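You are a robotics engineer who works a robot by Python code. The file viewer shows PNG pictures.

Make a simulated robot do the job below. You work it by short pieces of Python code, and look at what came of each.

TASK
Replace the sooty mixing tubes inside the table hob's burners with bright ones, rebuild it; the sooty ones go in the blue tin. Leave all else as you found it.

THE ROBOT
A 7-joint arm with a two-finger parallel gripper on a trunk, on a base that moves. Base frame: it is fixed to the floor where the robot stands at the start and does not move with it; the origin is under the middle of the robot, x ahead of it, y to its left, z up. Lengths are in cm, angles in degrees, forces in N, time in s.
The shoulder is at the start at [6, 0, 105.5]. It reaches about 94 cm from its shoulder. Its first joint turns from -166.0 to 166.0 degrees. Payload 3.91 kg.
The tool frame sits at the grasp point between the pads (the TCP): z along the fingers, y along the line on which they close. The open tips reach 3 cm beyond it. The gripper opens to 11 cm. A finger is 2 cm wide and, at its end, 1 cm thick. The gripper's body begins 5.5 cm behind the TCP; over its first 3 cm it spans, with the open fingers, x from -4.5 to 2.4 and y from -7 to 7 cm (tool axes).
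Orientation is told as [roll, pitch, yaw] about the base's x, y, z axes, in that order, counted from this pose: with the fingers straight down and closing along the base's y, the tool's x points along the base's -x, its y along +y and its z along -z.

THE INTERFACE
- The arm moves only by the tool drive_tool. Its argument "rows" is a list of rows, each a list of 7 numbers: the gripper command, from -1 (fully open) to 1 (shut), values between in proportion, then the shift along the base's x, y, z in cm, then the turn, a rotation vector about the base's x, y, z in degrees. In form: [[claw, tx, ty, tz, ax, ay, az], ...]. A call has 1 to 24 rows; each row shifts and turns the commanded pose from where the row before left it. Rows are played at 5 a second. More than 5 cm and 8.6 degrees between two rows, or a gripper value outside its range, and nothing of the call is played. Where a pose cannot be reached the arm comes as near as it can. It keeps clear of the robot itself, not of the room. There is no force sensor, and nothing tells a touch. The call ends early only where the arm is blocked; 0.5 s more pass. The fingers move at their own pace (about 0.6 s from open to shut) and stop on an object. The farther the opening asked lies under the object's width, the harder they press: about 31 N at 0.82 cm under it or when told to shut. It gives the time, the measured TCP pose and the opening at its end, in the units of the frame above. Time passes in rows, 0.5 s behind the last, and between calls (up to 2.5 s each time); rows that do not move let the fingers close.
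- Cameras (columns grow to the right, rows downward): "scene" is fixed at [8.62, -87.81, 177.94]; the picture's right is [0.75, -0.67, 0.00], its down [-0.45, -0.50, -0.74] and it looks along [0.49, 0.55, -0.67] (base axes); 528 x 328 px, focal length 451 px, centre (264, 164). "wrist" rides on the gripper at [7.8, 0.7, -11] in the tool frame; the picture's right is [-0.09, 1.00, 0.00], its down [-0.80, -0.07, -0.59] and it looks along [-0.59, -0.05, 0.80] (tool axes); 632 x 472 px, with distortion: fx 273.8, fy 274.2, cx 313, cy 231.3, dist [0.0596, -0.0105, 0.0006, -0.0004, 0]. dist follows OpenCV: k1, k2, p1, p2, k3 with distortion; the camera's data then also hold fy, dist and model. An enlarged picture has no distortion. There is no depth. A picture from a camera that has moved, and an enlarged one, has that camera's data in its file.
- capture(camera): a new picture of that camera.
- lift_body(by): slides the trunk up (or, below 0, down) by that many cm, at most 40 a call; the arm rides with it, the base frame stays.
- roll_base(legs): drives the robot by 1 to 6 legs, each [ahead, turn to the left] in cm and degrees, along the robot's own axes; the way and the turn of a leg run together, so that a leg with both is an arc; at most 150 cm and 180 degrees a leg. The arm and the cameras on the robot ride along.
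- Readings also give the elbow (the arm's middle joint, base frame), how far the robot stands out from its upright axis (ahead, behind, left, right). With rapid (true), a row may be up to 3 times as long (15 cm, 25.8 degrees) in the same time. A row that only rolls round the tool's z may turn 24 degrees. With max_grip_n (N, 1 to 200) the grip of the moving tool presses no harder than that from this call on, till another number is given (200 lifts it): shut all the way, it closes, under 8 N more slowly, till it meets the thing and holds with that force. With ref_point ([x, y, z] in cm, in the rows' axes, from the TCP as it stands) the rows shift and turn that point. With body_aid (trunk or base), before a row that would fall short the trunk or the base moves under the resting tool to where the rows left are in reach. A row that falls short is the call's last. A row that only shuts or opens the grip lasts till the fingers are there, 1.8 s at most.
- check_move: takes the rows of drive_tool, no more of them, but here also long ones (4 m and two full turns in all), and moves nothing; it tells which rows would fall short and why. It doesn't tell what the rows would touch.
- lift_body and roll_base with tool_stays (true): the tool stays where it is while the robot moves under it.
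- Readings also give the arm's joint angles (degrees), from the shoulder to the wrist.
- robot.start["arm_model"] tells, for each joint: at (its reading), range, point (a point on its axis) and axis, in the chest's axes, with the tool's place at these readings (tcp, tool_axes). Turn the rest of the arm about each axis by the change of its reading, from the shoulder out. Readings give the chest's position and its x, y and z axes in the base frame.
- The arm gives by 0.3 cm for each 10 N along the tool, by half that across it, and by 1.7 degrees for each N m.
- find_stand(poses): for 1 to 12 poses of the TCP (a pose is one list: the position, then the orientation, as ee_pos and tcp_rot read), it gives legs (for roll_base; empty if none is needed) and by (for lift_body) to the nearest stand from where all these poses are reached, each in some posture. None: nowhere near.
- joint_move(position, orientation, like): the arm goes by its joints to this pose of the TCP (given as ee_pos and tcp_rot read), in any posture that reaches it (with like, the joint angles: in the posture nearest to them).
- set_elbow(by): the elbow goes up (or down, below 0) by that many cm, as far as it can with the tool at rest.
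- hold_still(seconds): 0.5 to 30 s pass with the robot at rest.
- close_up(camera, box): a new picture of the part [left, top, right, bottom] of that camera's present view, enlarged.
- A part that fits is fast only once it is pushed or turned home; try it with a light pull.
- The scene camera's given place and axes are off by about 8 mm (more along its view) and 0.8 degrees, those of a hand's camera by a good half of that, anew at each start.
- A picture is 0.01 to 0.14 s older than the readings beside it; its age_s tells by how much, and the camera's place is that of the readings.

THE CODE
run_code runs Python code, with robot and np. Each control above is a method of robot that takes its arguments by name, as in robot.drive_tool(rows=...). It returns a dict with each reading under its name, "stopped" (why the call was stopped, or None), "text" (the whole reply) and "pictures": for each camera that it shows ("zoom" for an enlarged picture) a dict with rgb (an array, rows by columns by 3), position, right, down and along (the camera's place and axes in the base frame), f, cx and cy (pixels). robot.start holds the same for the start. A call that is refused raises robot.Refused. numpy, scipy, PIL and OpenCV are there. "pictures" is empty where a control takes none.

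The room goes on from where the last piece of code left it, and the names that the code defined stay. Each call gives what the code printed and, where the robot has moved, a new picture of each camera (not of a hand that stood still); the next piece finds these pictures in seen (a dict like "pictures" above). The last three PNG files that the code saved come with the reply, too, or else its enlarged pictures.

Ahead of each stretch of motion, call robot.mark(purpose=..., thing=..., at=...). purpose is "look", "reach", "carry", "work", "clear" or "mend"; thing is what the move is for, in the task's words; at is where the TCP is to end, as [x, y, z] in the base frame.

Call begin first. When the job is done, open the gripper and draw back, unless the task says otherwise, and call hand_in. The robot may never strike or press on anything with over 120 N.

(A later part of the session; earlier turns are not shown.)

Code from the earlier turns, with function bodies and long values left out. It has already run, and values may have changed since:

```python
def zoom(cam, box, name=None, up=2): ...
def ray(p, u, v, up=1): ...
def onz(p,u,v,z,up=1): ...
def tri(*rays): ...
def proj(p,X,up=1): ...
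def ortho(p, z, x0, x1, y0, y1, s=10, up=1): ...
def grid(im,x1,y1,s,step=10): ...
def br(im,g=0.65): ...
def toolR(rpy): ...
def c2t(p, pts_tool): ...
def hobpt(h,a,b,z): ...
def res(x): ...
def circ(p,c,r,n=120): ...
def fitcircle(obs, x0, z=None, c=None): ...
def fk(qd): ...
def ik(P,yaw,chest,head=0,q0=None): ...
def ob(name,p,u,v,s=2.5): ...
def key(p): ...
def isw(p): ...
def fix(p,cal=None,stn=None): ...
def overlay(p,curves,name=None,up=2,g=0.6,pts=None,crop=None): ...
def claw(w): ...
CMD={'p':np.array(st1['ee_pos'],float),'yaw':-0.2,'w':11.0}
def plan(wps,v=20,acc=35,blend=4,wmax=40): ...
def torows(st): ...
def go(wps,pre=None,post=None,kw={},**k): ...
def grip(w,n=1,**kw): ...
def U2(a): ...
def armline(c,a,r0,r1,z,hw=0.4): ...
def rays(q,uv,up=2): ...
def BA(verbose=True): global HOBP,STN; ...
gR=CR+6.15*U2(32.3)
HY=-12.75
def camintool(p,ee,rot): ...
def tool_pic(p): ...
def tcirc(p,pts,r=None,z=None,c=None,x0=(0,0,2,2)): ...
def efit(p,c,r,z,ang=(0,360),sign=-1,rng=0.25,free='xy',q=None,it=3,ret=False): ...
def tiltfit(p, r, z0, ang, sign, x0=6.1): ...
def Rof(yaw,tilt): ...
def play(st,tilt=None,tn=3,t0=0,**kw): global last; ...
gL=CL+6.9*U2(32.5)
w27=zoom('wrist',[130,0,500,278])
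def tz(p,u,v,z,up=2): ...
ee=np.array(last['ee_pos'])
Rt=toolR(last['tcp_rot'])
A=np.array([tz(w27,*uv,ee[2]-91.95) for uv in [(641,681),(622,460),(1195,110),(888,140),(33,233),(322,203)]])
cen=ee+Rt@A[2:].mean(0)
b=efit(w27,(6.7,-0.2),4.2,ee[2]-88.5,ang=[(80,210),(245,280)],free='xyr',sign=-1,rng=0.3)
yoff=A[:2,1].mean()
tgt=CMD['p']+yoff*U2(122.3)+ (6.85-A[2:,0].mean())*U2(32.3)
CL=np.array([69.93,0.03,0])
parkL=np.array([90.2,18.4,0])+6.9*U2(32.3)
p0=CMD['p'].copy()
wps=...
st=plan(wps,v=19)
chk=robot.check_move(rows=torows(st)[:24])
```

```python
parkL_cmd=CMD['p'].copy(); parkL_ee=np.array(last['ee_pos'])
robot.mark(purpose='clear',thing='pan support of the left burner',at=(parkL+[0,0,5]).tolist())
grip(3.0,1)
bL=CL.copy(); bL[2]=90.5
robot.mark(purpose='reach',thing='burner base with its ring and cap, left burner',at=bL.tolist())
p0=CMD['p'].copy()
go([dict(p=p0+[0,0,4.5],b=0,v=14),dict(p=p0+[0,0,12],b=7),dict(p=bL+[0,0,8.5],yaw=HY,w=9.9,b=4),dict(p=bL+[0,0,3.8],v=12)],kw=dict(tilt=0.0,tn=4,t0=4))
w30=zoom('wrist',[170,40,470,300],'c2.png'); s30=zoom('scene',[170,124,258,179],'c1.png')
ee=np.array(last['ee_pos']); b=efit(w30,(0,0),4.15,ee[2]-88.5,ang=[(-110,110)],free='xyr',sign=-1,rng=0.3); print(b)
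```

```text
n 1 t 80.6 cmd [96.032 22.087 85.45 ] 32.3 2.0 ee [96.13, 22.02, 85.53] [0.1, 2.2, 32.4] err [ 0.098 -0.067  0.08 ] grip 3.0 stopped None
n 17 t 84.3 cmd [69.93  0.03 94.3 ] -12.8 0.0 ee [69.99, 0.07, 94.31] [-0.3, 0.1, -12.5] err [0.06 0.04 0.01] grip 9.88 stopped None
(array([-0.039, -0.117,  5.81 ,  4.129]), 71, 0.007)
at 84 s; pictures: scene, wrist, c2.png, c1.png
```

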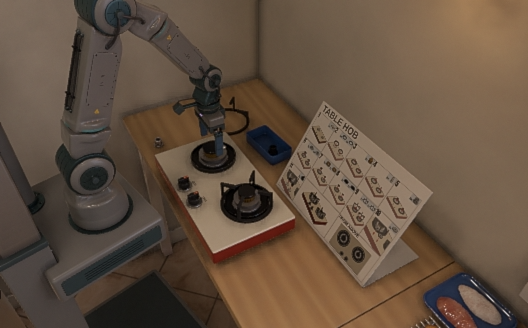

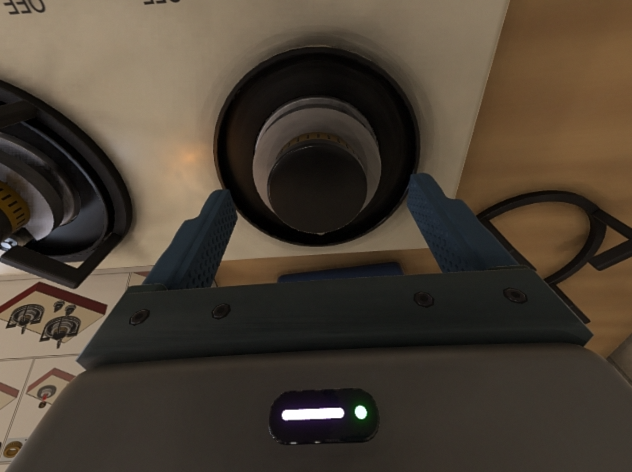

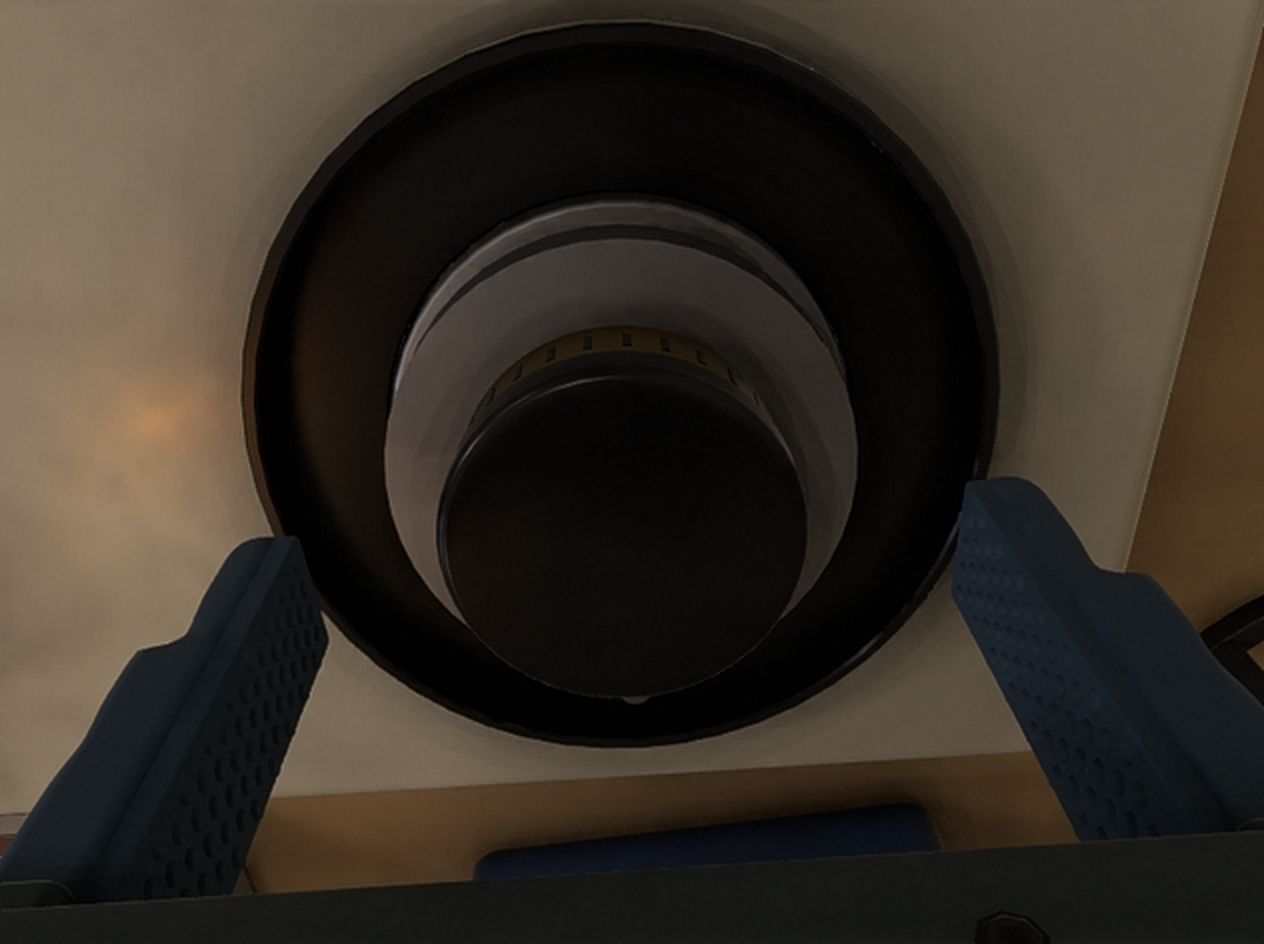

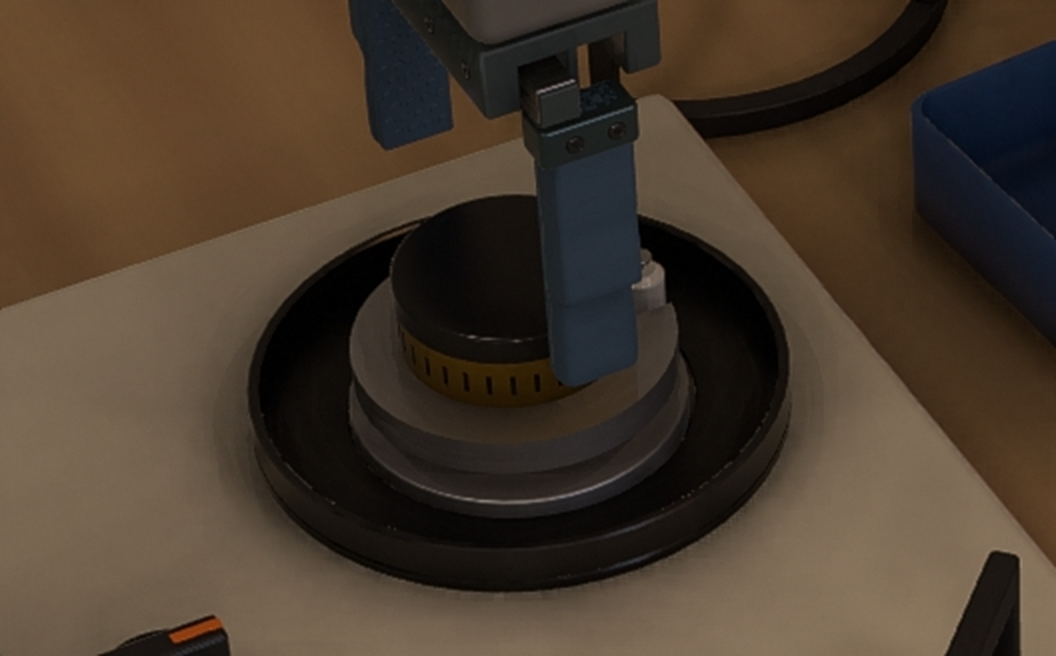

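```python
tgt=CMD['p']-0.1*U2(HY+90); tgt[2]=90.47
go([dict(p=tgt,v=6,w=9.6)],post=[8.6,7.5,0])
bL_cmd=CMD['p'].copy(); bL_ee=np.array(last['ee_pos'])
w31=zoom('wrist',[170,70,470,295],'c2.png'); s31=zoom('scene',[170,124,258,179],'c1.png')
print('disc',efit(w31,(-0.05,0),4.15,2.0,ang=[(-60,60)],free='xy',rng=0.2))
```

```text
n 8 t 86.6 cmd [69.908 -0.068 90.47 ] -12.8 0.0 ee [69.84, 0.23, 90.44] [0.1, 0.1, -12.4] err [-0.068  0.298 -0.03 ] grip 8.31 stopped None
disc (array([-0.111, -0.003,  2.   ,  4.15 ]), 40, 0.005)
at 87 s; pictures: scene, wrist, c2.png, c1.png
```

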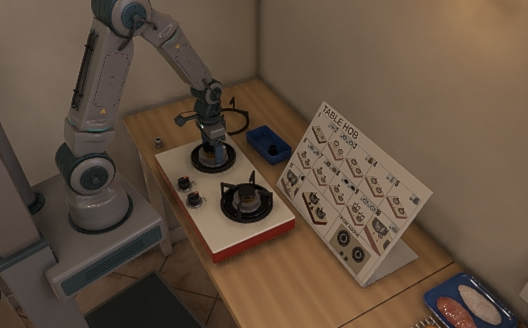

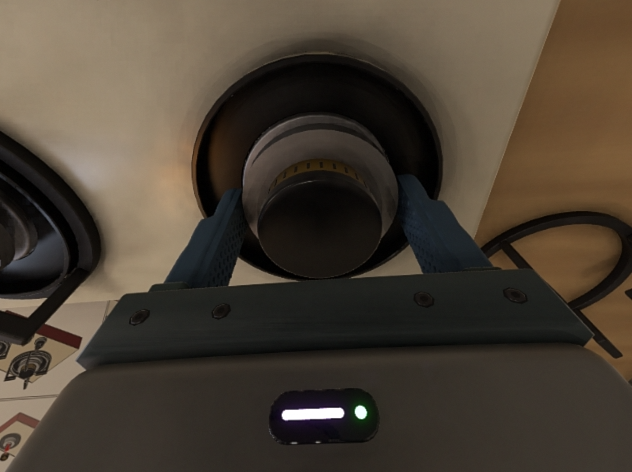

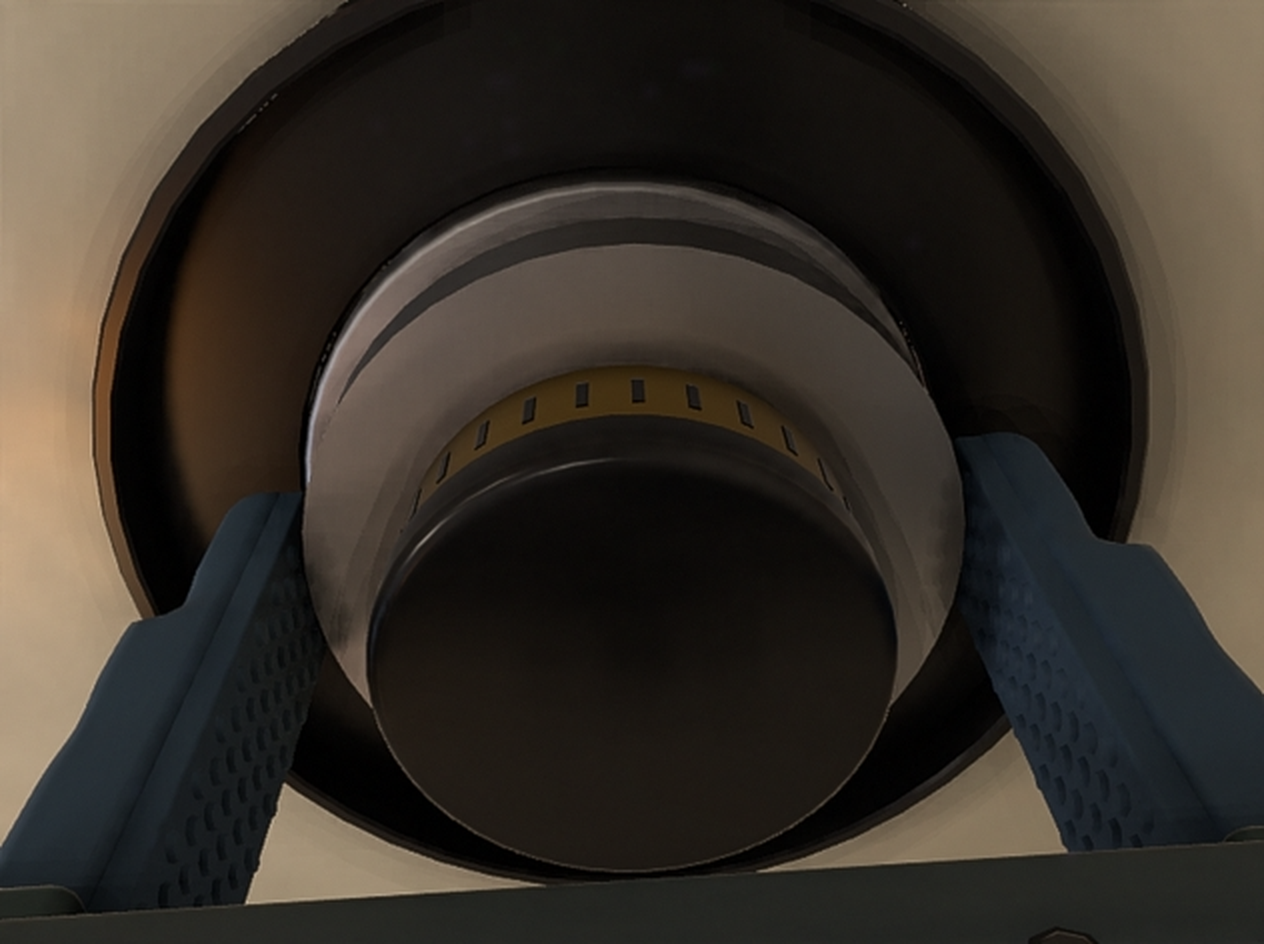

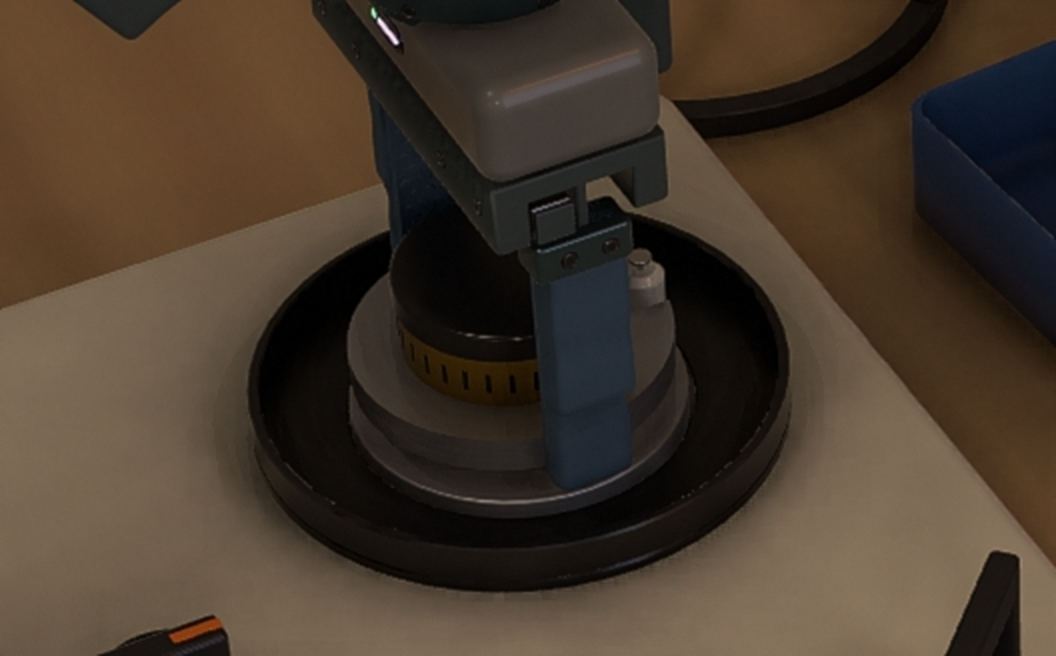

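```python
print('tray',efit(w31,(-0.05,-0.15),6.85,90.44-87.55,ang=[(50,85),(-85,-50),(130,160),(200,230)],free='xyr',sign=1))
print('tray hover',efit(w30,(-0.05,-0.15),6.85,94.31-87.55,ang=[(50,100),(-100,-50),(130,230)],free='xyr',sign=1))
spL=np.array([74.2,18.9,82.85])
robot.mark(purpose='carry',thing='burner base with its ring and cap, left burner',at=spL.tolist())
p0=CMD['p'].copy(); d=-0.14*U2(HY+90)
go([dict(p=p0+d+[0,0,0.15],v=2,b=0.1),dict(p=p0+d+[0,0,3],v=4,b=0),dict(p=p0+d+[0,0,5.5],v=8)])
s32=zoom('scene',[170,115,258,179],'c1.png'); w32=zoom('wrist',[170,40,470,300],'c2.png')
```

```text
tray (array([-0.003, -0.151,  2.89 ,  6.784]), 44, 0.004)
tray hover (array([ 0.009, -0.11 ,  6.76 ,  6.782]), 68, 0.01)
n 7 t 88.5 cmd [69.877 -0.204 95.97 ] -12.8 0.0 ee [69.93, -0.05, 95.91] [0.1, 0.1, -12.4] err [ 0.053  0.154 -0.06 ] grip 8.31 stopped None
at 88 s; pictures: scene, wrist, c1.png, c2.png
```

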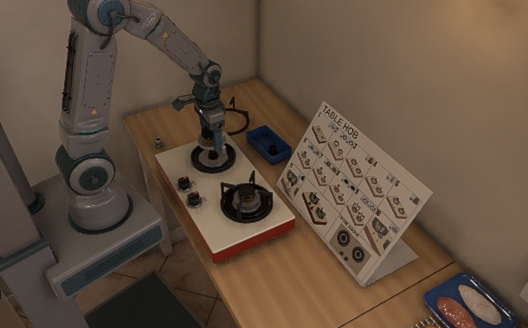

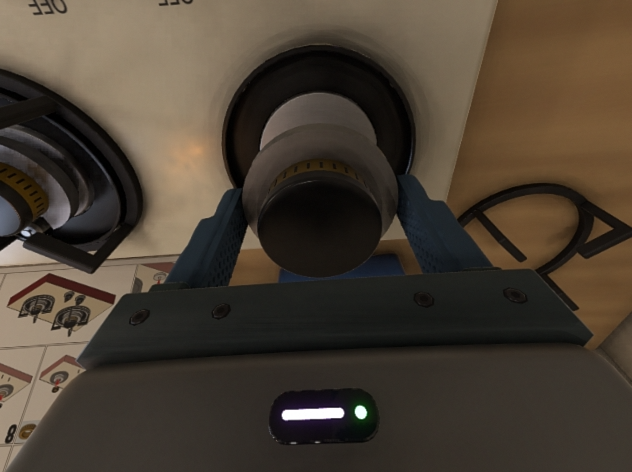

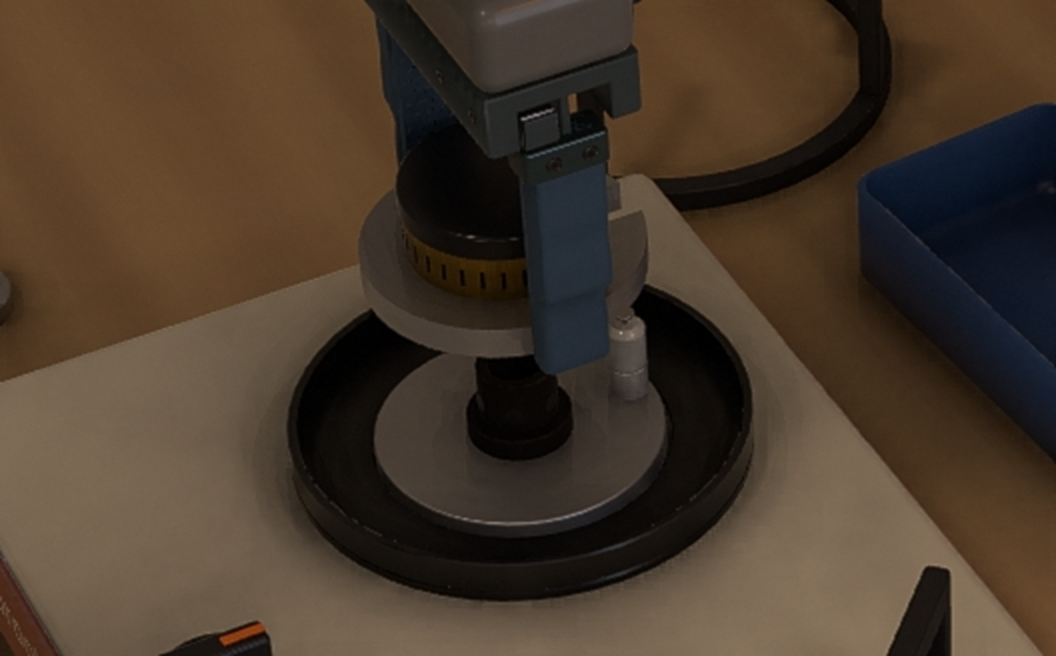

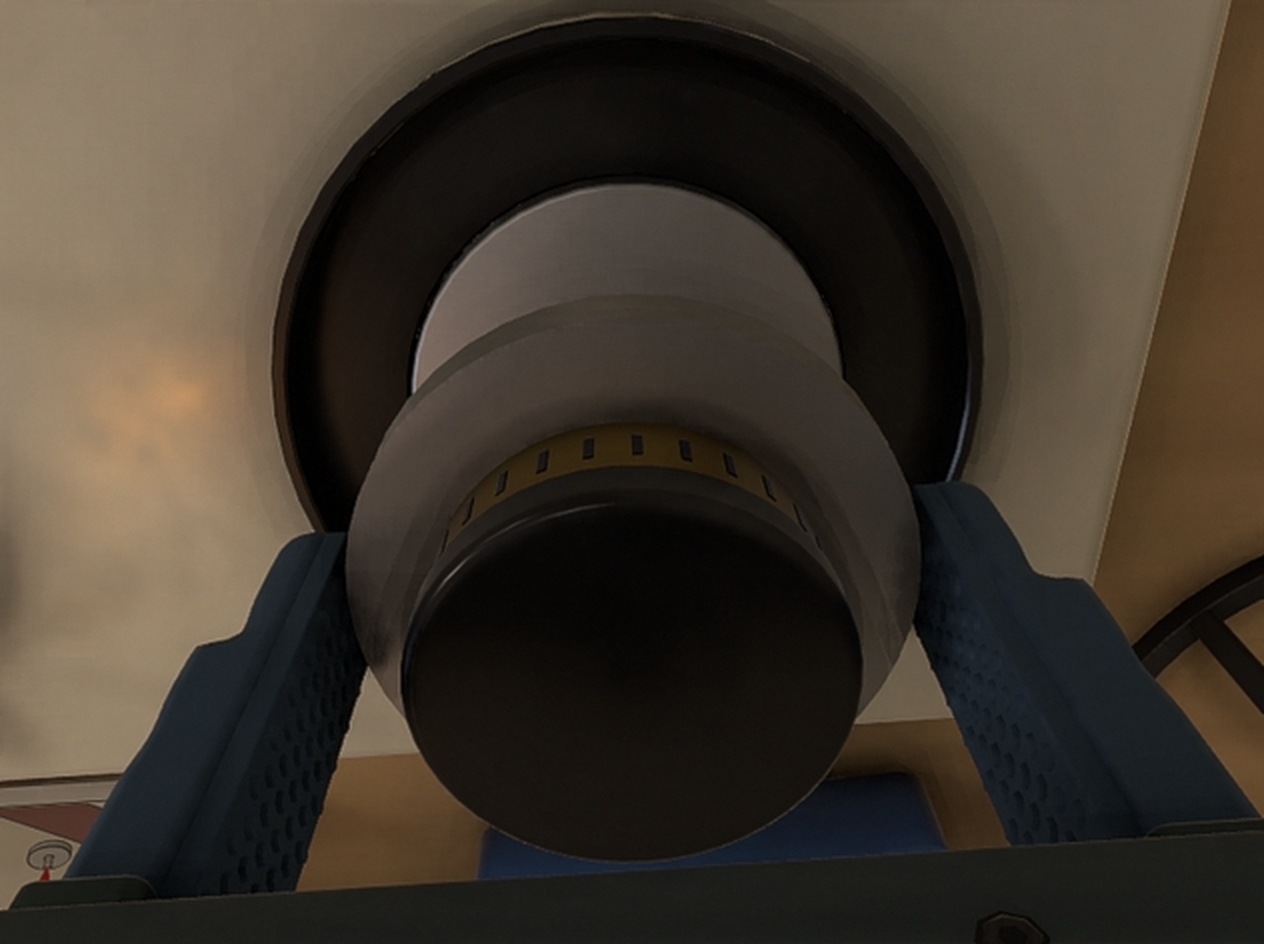

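```python
go([dict(p=spL+[0,0,13.1],b=6),dict(p=spL+[0,0,1.2],b=0,v=12),dict(p=spL,v=3)],v=16,acc=28)
spL_cmd=CMD['p'].copy(); spL_ee=np.array(last['ee_pos'])
w33=zoom('wrist',[170,70,470,295],'c2.png'); s33=zoom('scene',[150,105,260,179],'c1.png')
```

```text
n 15 t 91.7 cmd [74.2  18.9  82.85] -12.8 0.0 ee [74.22, 19.1, 83.0] [0.0, 0.1, -12.4] err [0.02 0.2  0.15] grip 8.31 stopped None
at 92 s; pictures: scene, wrist, c2.png, c1.png
```

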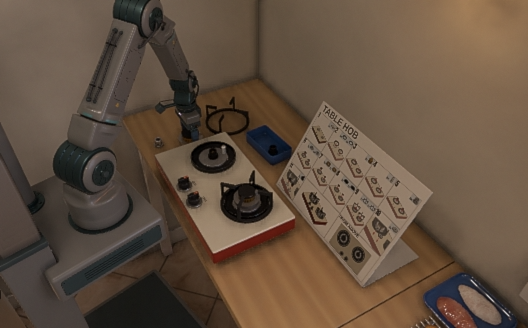

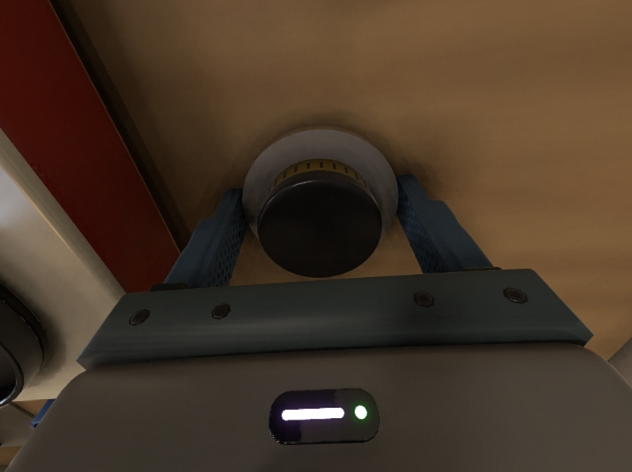

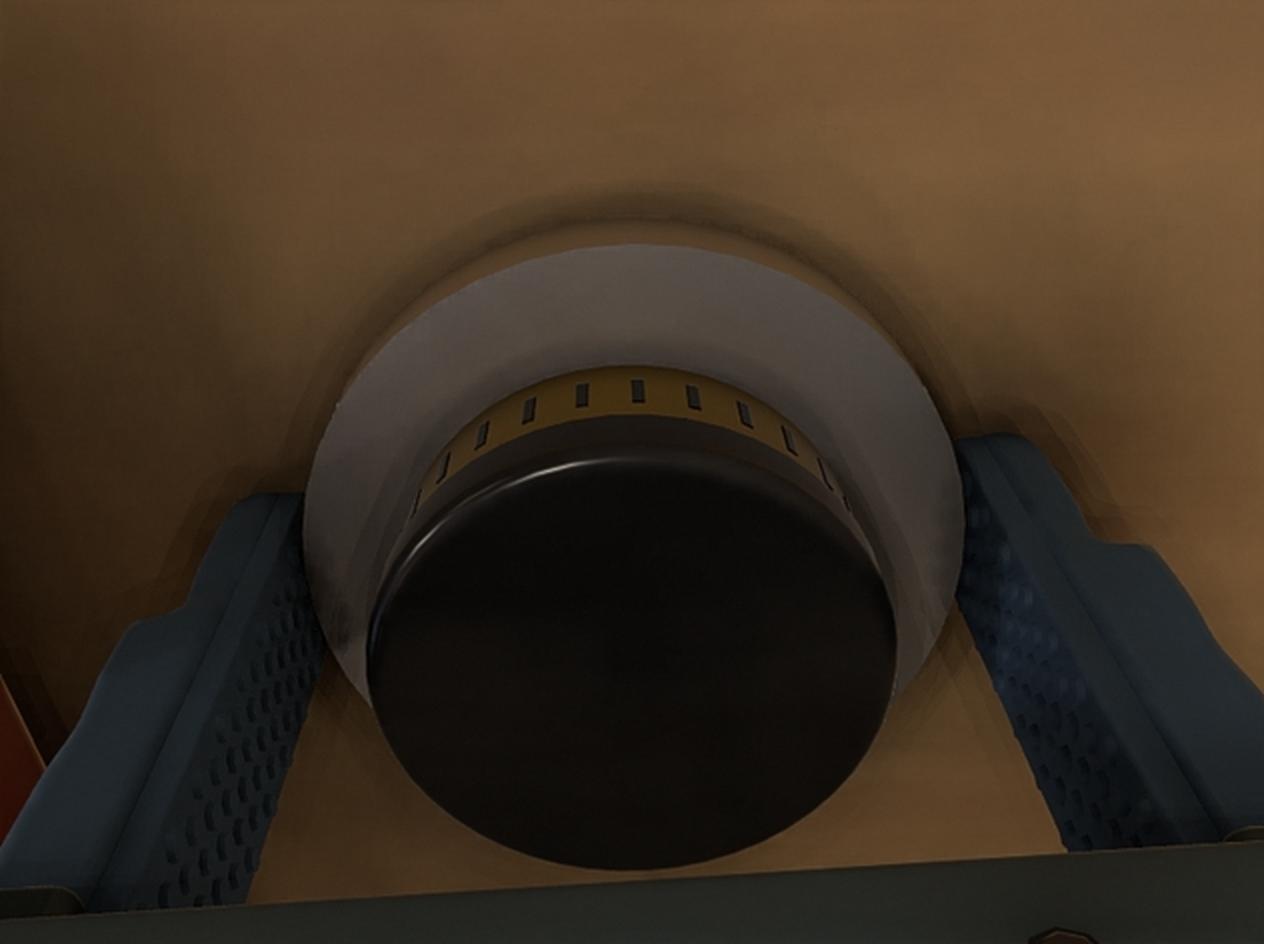

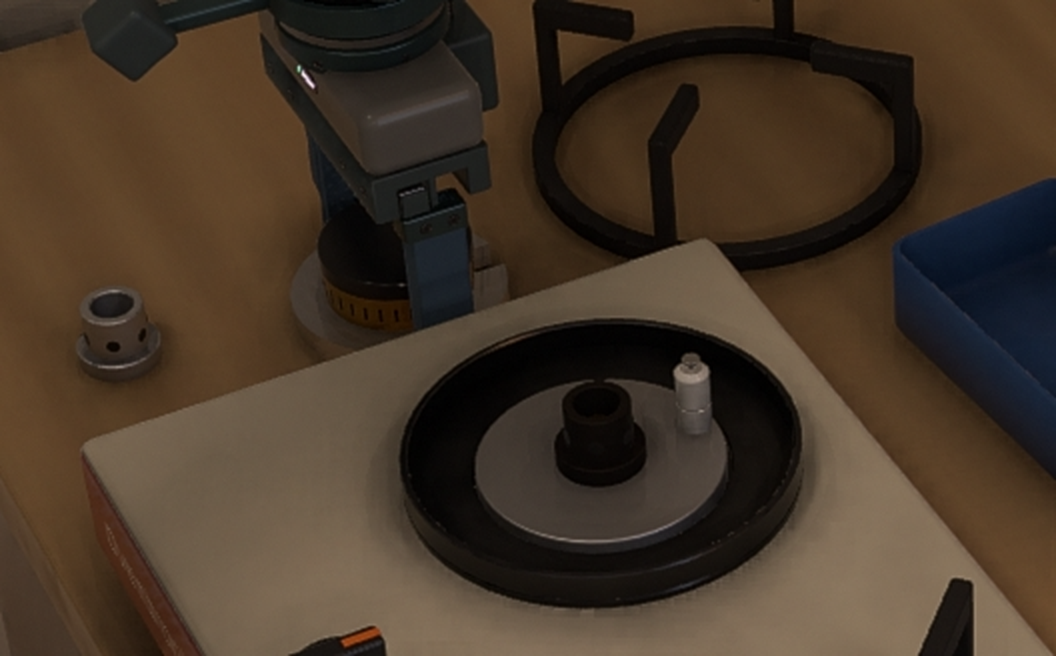

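```python
robot.mark(purpose='clear',thing='burner base with its ring and cap, left burner',at=(spL+[0,0,7]).tolist())
play([np.r_[CMD['p']+[0,0,0.05],HY,8.5],np.r_[CMD['p']+[0,0,0.1],HY,9.6]])
w33o=zoom('wrist',[170,70,470,295],'c2.png')
tL=CL.copy(); tL[2]=90.85
robot.mark(purpose='reach',thing='sooty mixing tube of the left burner',at=tL.tolist())
p0=CMD['p'].copy()
go([dict(p=p0+[0,0,6.5],b=0,v=14),dict(p=p0+[0,0,14],b=6,w=8.5),dict(p=tL+[0,0,7],b=3,w=4.2),dict(p=tL+[0,0,3.2],v=10)])
s34=zoom('scene',[180,130,246,175],'c1.png'); w34=zoom('wrist',[230,90,410,225],'c3.png')
ee=np.array(last['ee_pos']); print('seat',efit(w34,(0,0),4.3,ee[2]-86.78,ang=[(-115,115),(150,165),(195,210)],free='xyr',rng=0.35))
```

```text
n 2 t 92.5 cmd [74.2  18.9  82.95] -12.8 0.0 ee [74.3, 19.1, 83.11] [0.0, 0.1, -12.4] err [0.1  0.2  0.16] grip 9.64 stopped stopped in row 2: the arm was blocked; the commanded pose is now the measured one
t: 92.5
ee_pos: [74.3, 19.1, 83.11]
tcp_rot: [0.0, 0.1, -12.4]
grip_width: 9.64
joint angles: [-17.7, 38.5, 9.1, 115.2, -12.5, 27.2, 48.2]
elbow: [57.96, 8.53, 132.54]
joints allow a turn about the tool's z of: [190.0, -270.0]
trunk travel left (down, up): [-50.1, 10.9]
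robot x, y, heading: [26.7, 0.05, -0.3]
stands out: [53.2, 25.0, 25.8, 25.8]
chest position: [27.02, -0.02, 105.45]
chest axes: [[1.0, -0.0032, 0.0], [0.0032, 1.0, -0.0001], [0.0, 0.0001, 1.0]]
stopped in row 2: the arm was blocked; the commanded pose is now the measured one
Traceback (most recent call last):
  File "code57", line 2, in <module>
    play([np.r_[CMD['p']+[0,0,0.05],HY,8.5],np.r_[CMD['p']+[0,0,0.1],HY,9.6]])
    ~~~~^^^^^^^^^^^^^^^^^^^^^^^^^^^^^^^^^^^^^^^^^^^^^^^^^^^^^^^^^^^^^^^^^^^^^^
  File "code48", line 15, in play
    if last['stopped']: print(last['text']); raise RuntimeError('stopped')
                                             ^^^^^^^^^^^^^^^^^^^^^^^^^^^^^
RuntimeError: stopped
at 93 s; pictures: scene, wrist
```

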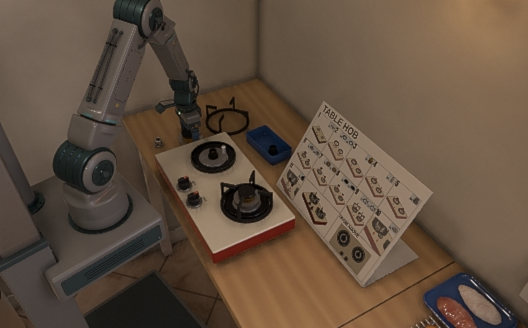

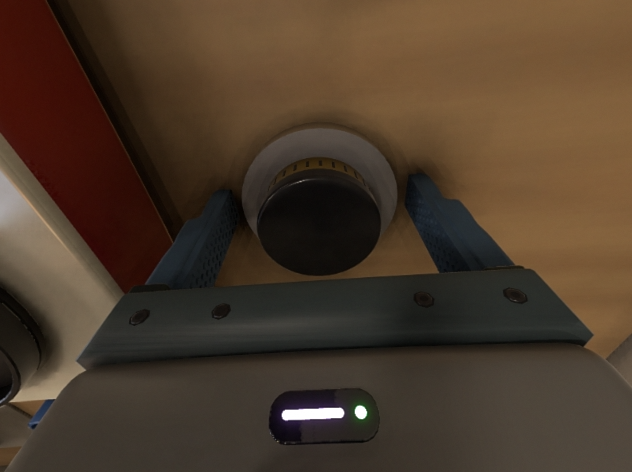

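```python
CMD.update(p=np.array(last['ee_pos'],float),yaw=-12.4,tilt=0.0)
w33o=zoom('wrist',[170,70,470,295],'c2.png'); s33o=zoom('scene',[150,85,250,152],'c1.png'); s33p=zoom('scene',[60,0,330,200],'c3.png')
print('disc',efit(w33o,(-0.05,0),4.15,2.15,ang=[(-60,60)],free='xy',rng=0.2,sign=0))
```

```text
disc (array([-0.088, -0.049,  2.15 ,  4.15 ]), 39, 0.006)
at 93 s; pictures: c2.png, c1.png, c3.png
```

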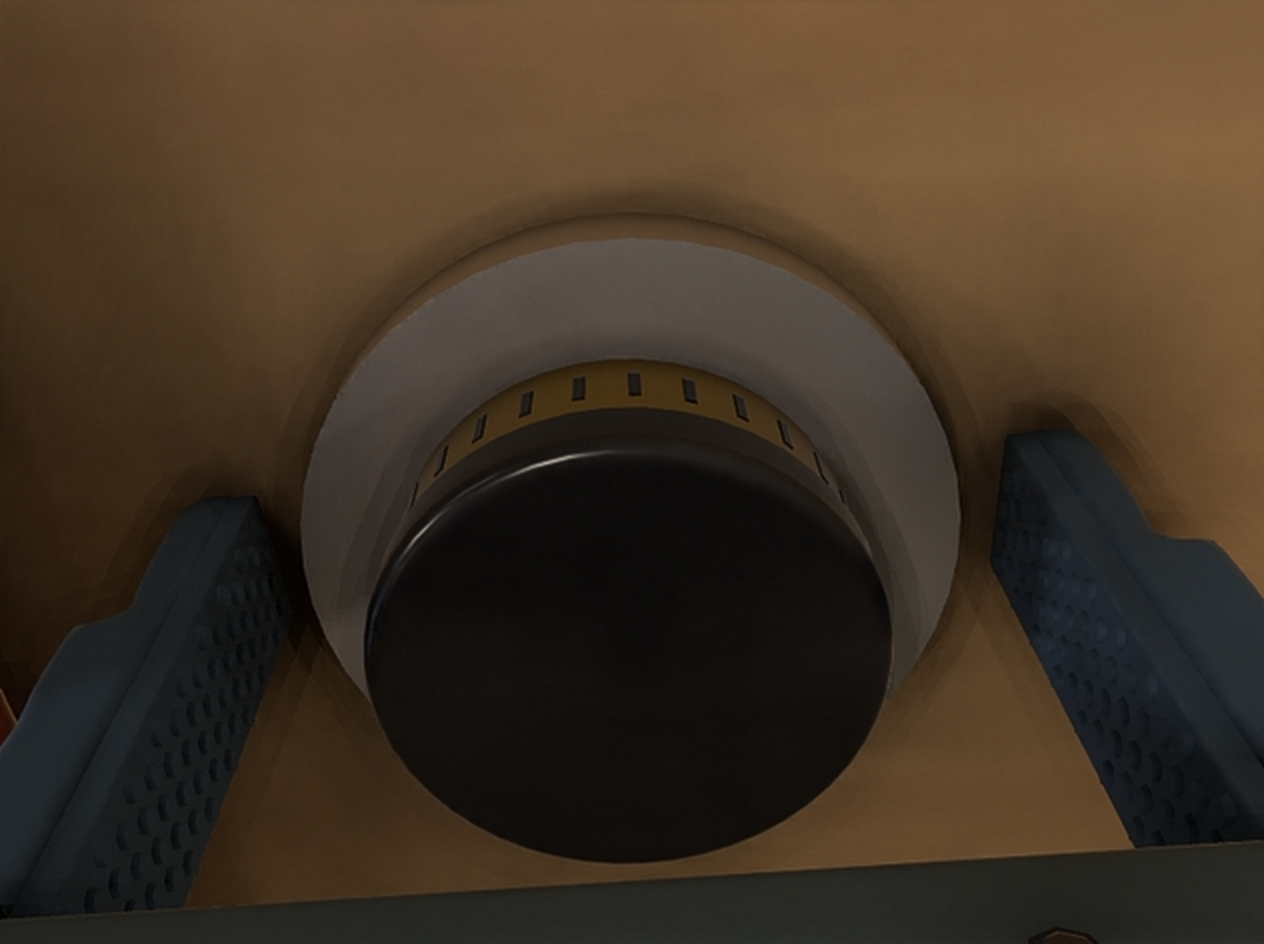

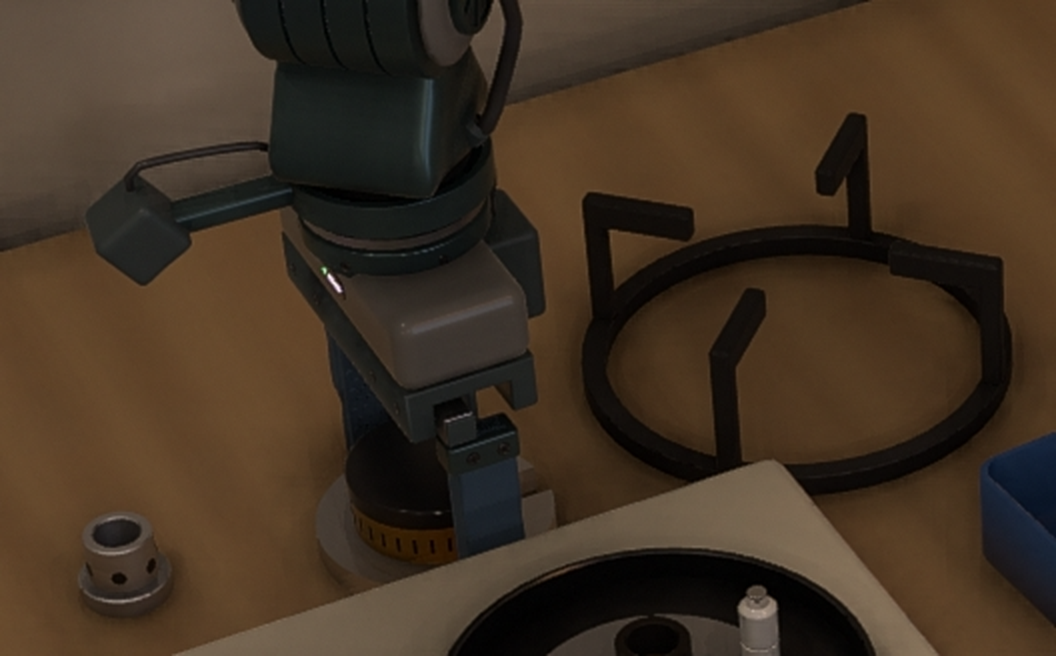

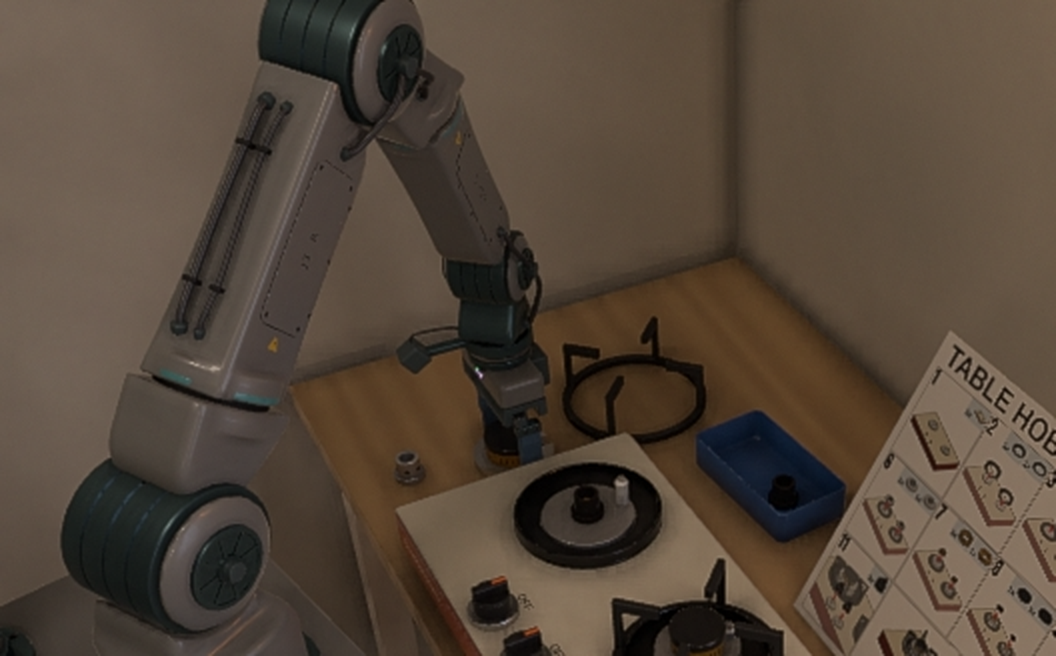

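```python
HYL=-12.4
tL=CL.copy(); tL[2]=90.85
robot.mark(purpose='reach',thing='sooty mixing tube of the left burner',at=tL.tolist())
p0=CMD['p'].copy()
go([dict(p=p0+[0,0,6.5],b=0,v=12),dict(p=p0+[0,0,14],b=6,w=8.5),dict(p=tL+[0,0,7],b=3,w=4.2),dict(p=tL+[0,0,3.2],v=10)])
s34=zoom('scene',[180,130,246,175],'c1.png'); w34=zoom('wrist',[230,90,410,225],'c3.png')
ee=np.array(last['ee_pos']); print('seat',efit(w34,(0,0),4.3,ee[2]-86.78,ang=[(-115,115),(150,165),(195,210)],free='xyr',rng=0.35))
```

```text
n 14 t 95.7 cmd [69.93  0.03 94.05] -12.4 0.0 ee [69.91, 0.12, 93.93] [-0.1, -0.1, -12.5] err [-0.02  0.09 -0.12] grip 4.26 stopped None
seat (array([-0.122, -0.021,  7.15 ,  4.337]), 87, 0.01)
at 96 s; pictures: scene, wrist, c1.png, c3.png
```

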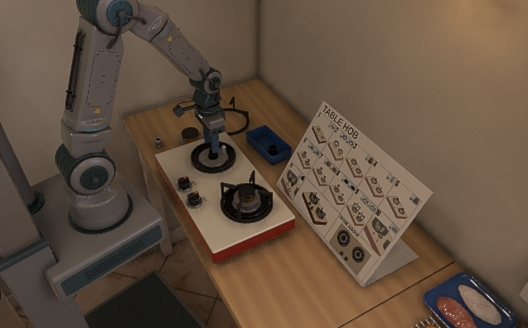

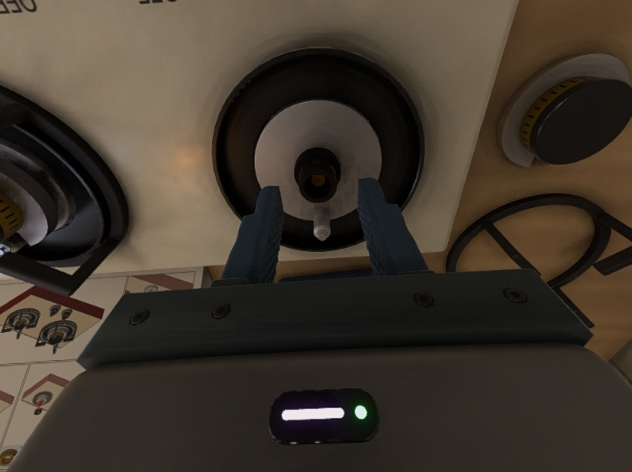

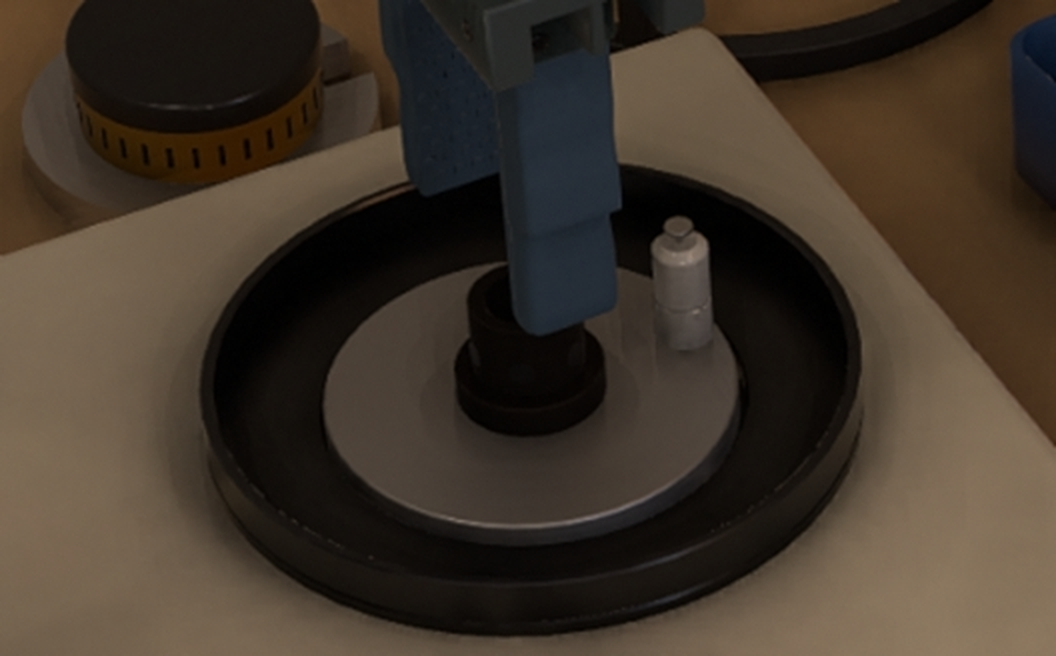

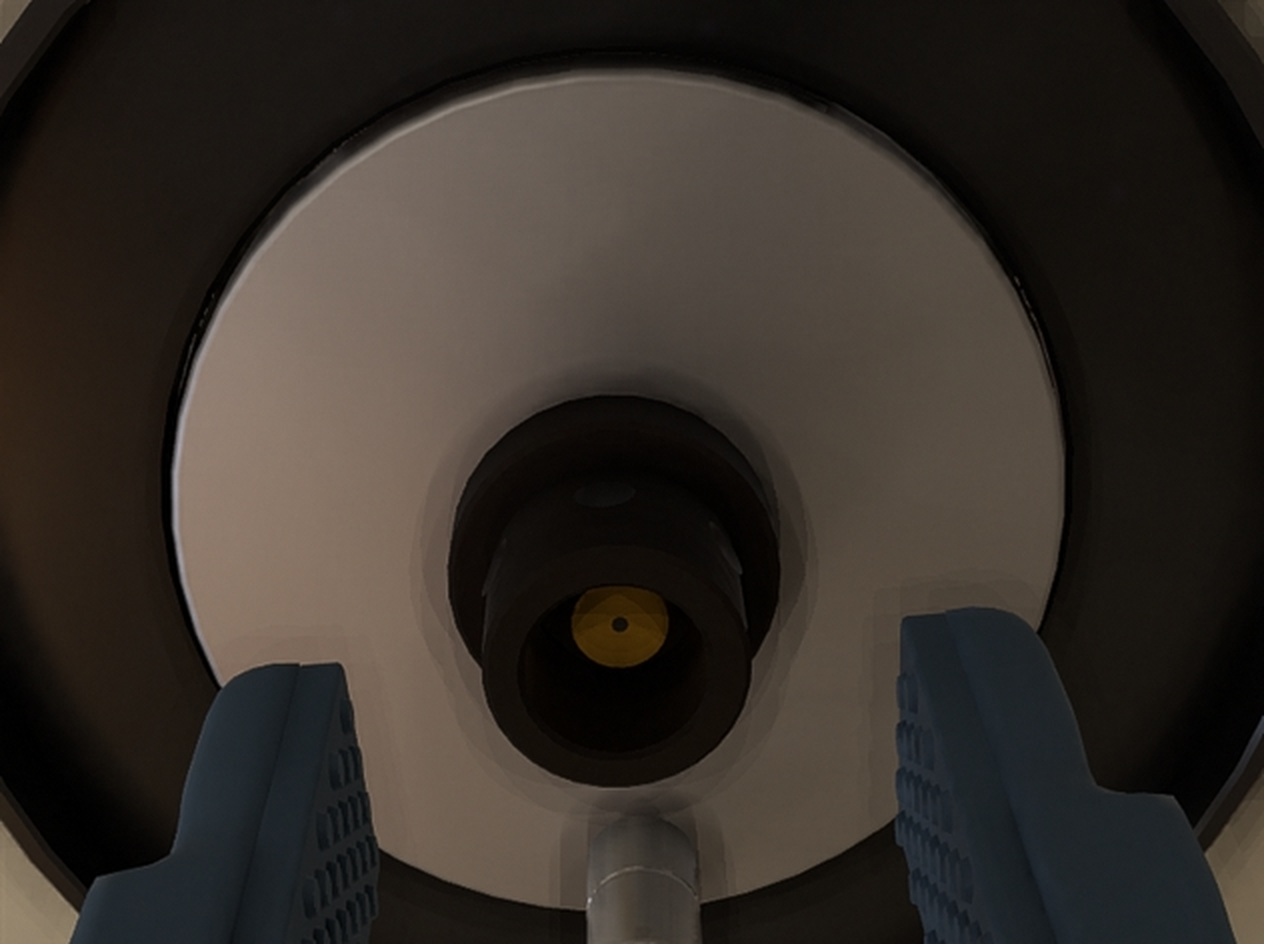

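```python
go([dict(p=tL+[0.03,-0.05,0.08],v=6,w=3.8)],post=[2.6,1.8,0])
tL_ee=np.array(last['ee_pos']); tL_cmd=CMD['p'].copy()
w35=zoom('wrist',[240,130,400,250],'c3.png'); w35b=zoom('wrist',[230,100,410,235])
print('seat',efit(w35b,(-0.1,0),4.31,tL_ee[2]-86.78,ang=[(-100,100),(150,165),(195,210)],free='xyr',rng=0.35))
print('flange',efit(w35,(-0.2,0),1.6,tL_ee[2]-86.78,ang=(-50,50),sign=1,free='xy'))
```

```text
n 7 t 98.3 cmd [69.96 -0.02 90.93] -12.4 0.0 ee [69.98, 0.0, 90.72] [-0.1, -0.1, -12.4] err [ 0.02  0.02 -0.21] grip 2.21 stopped None
seat (array([-0.03 , -0.027,  3.94 ,  4.303]), 67, 0.01)
flange (array([-0.102,  0.   ,  3.94 ,  1.6  ]), 34, 0.003)
at 98 s; pictures: scene, wrist, c3.png
```

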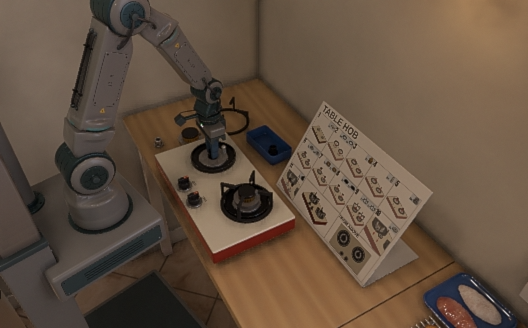

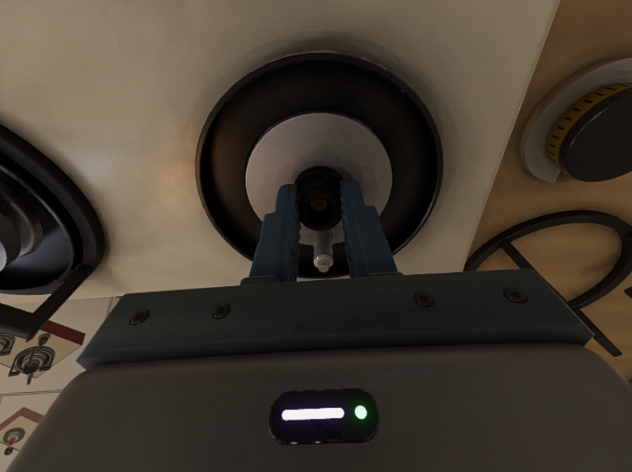

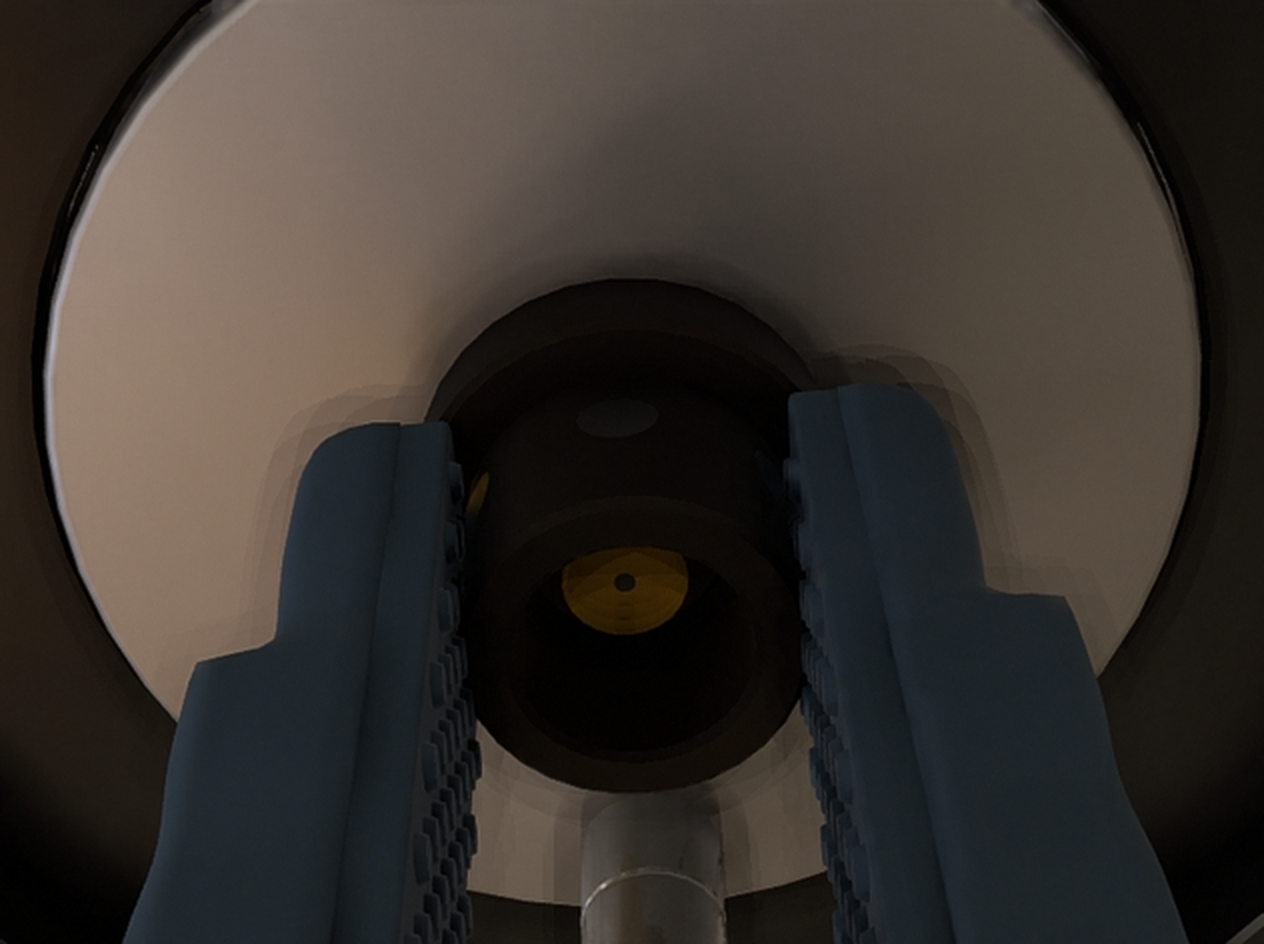

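```python
tin2=np.array([91.1,0.1,84.32])
robot.mark(purpose='carry',thing='sooty mixing tube of the left burner',at=tin2.tolist())
p0=CMD['p'].copy()
go([dict(p=p0+[0,0,2.2],b=0,v=5),dict(p=p0+[0,0,7.5],b=3,v=14),dict(p=tin2+[0,0,12],b=5),dict(p=tin2+[0,0,1.2],v=13,b=0),dict(p=tin2,v=3)])
s36=zoom('scene',[180,130,246,175],'c1.png'); w36=zoom('wrist',[120,60,500,345],'c2.png'); s36b=zoom('scene',[125,120,213,175],'c3.png')
```

```text
n 18 t 102.2 cmd [91.1   0.1  84.32] -12.4 0.0 ee [91.11, 0.17, 84.37] [-0.1, -0.1, -12.4] err [0.01 0.07 0.05] grip 2.21 stopped None
at 102 s; pictures: scene, wrist, c1.png, c2.png, c3.png
```

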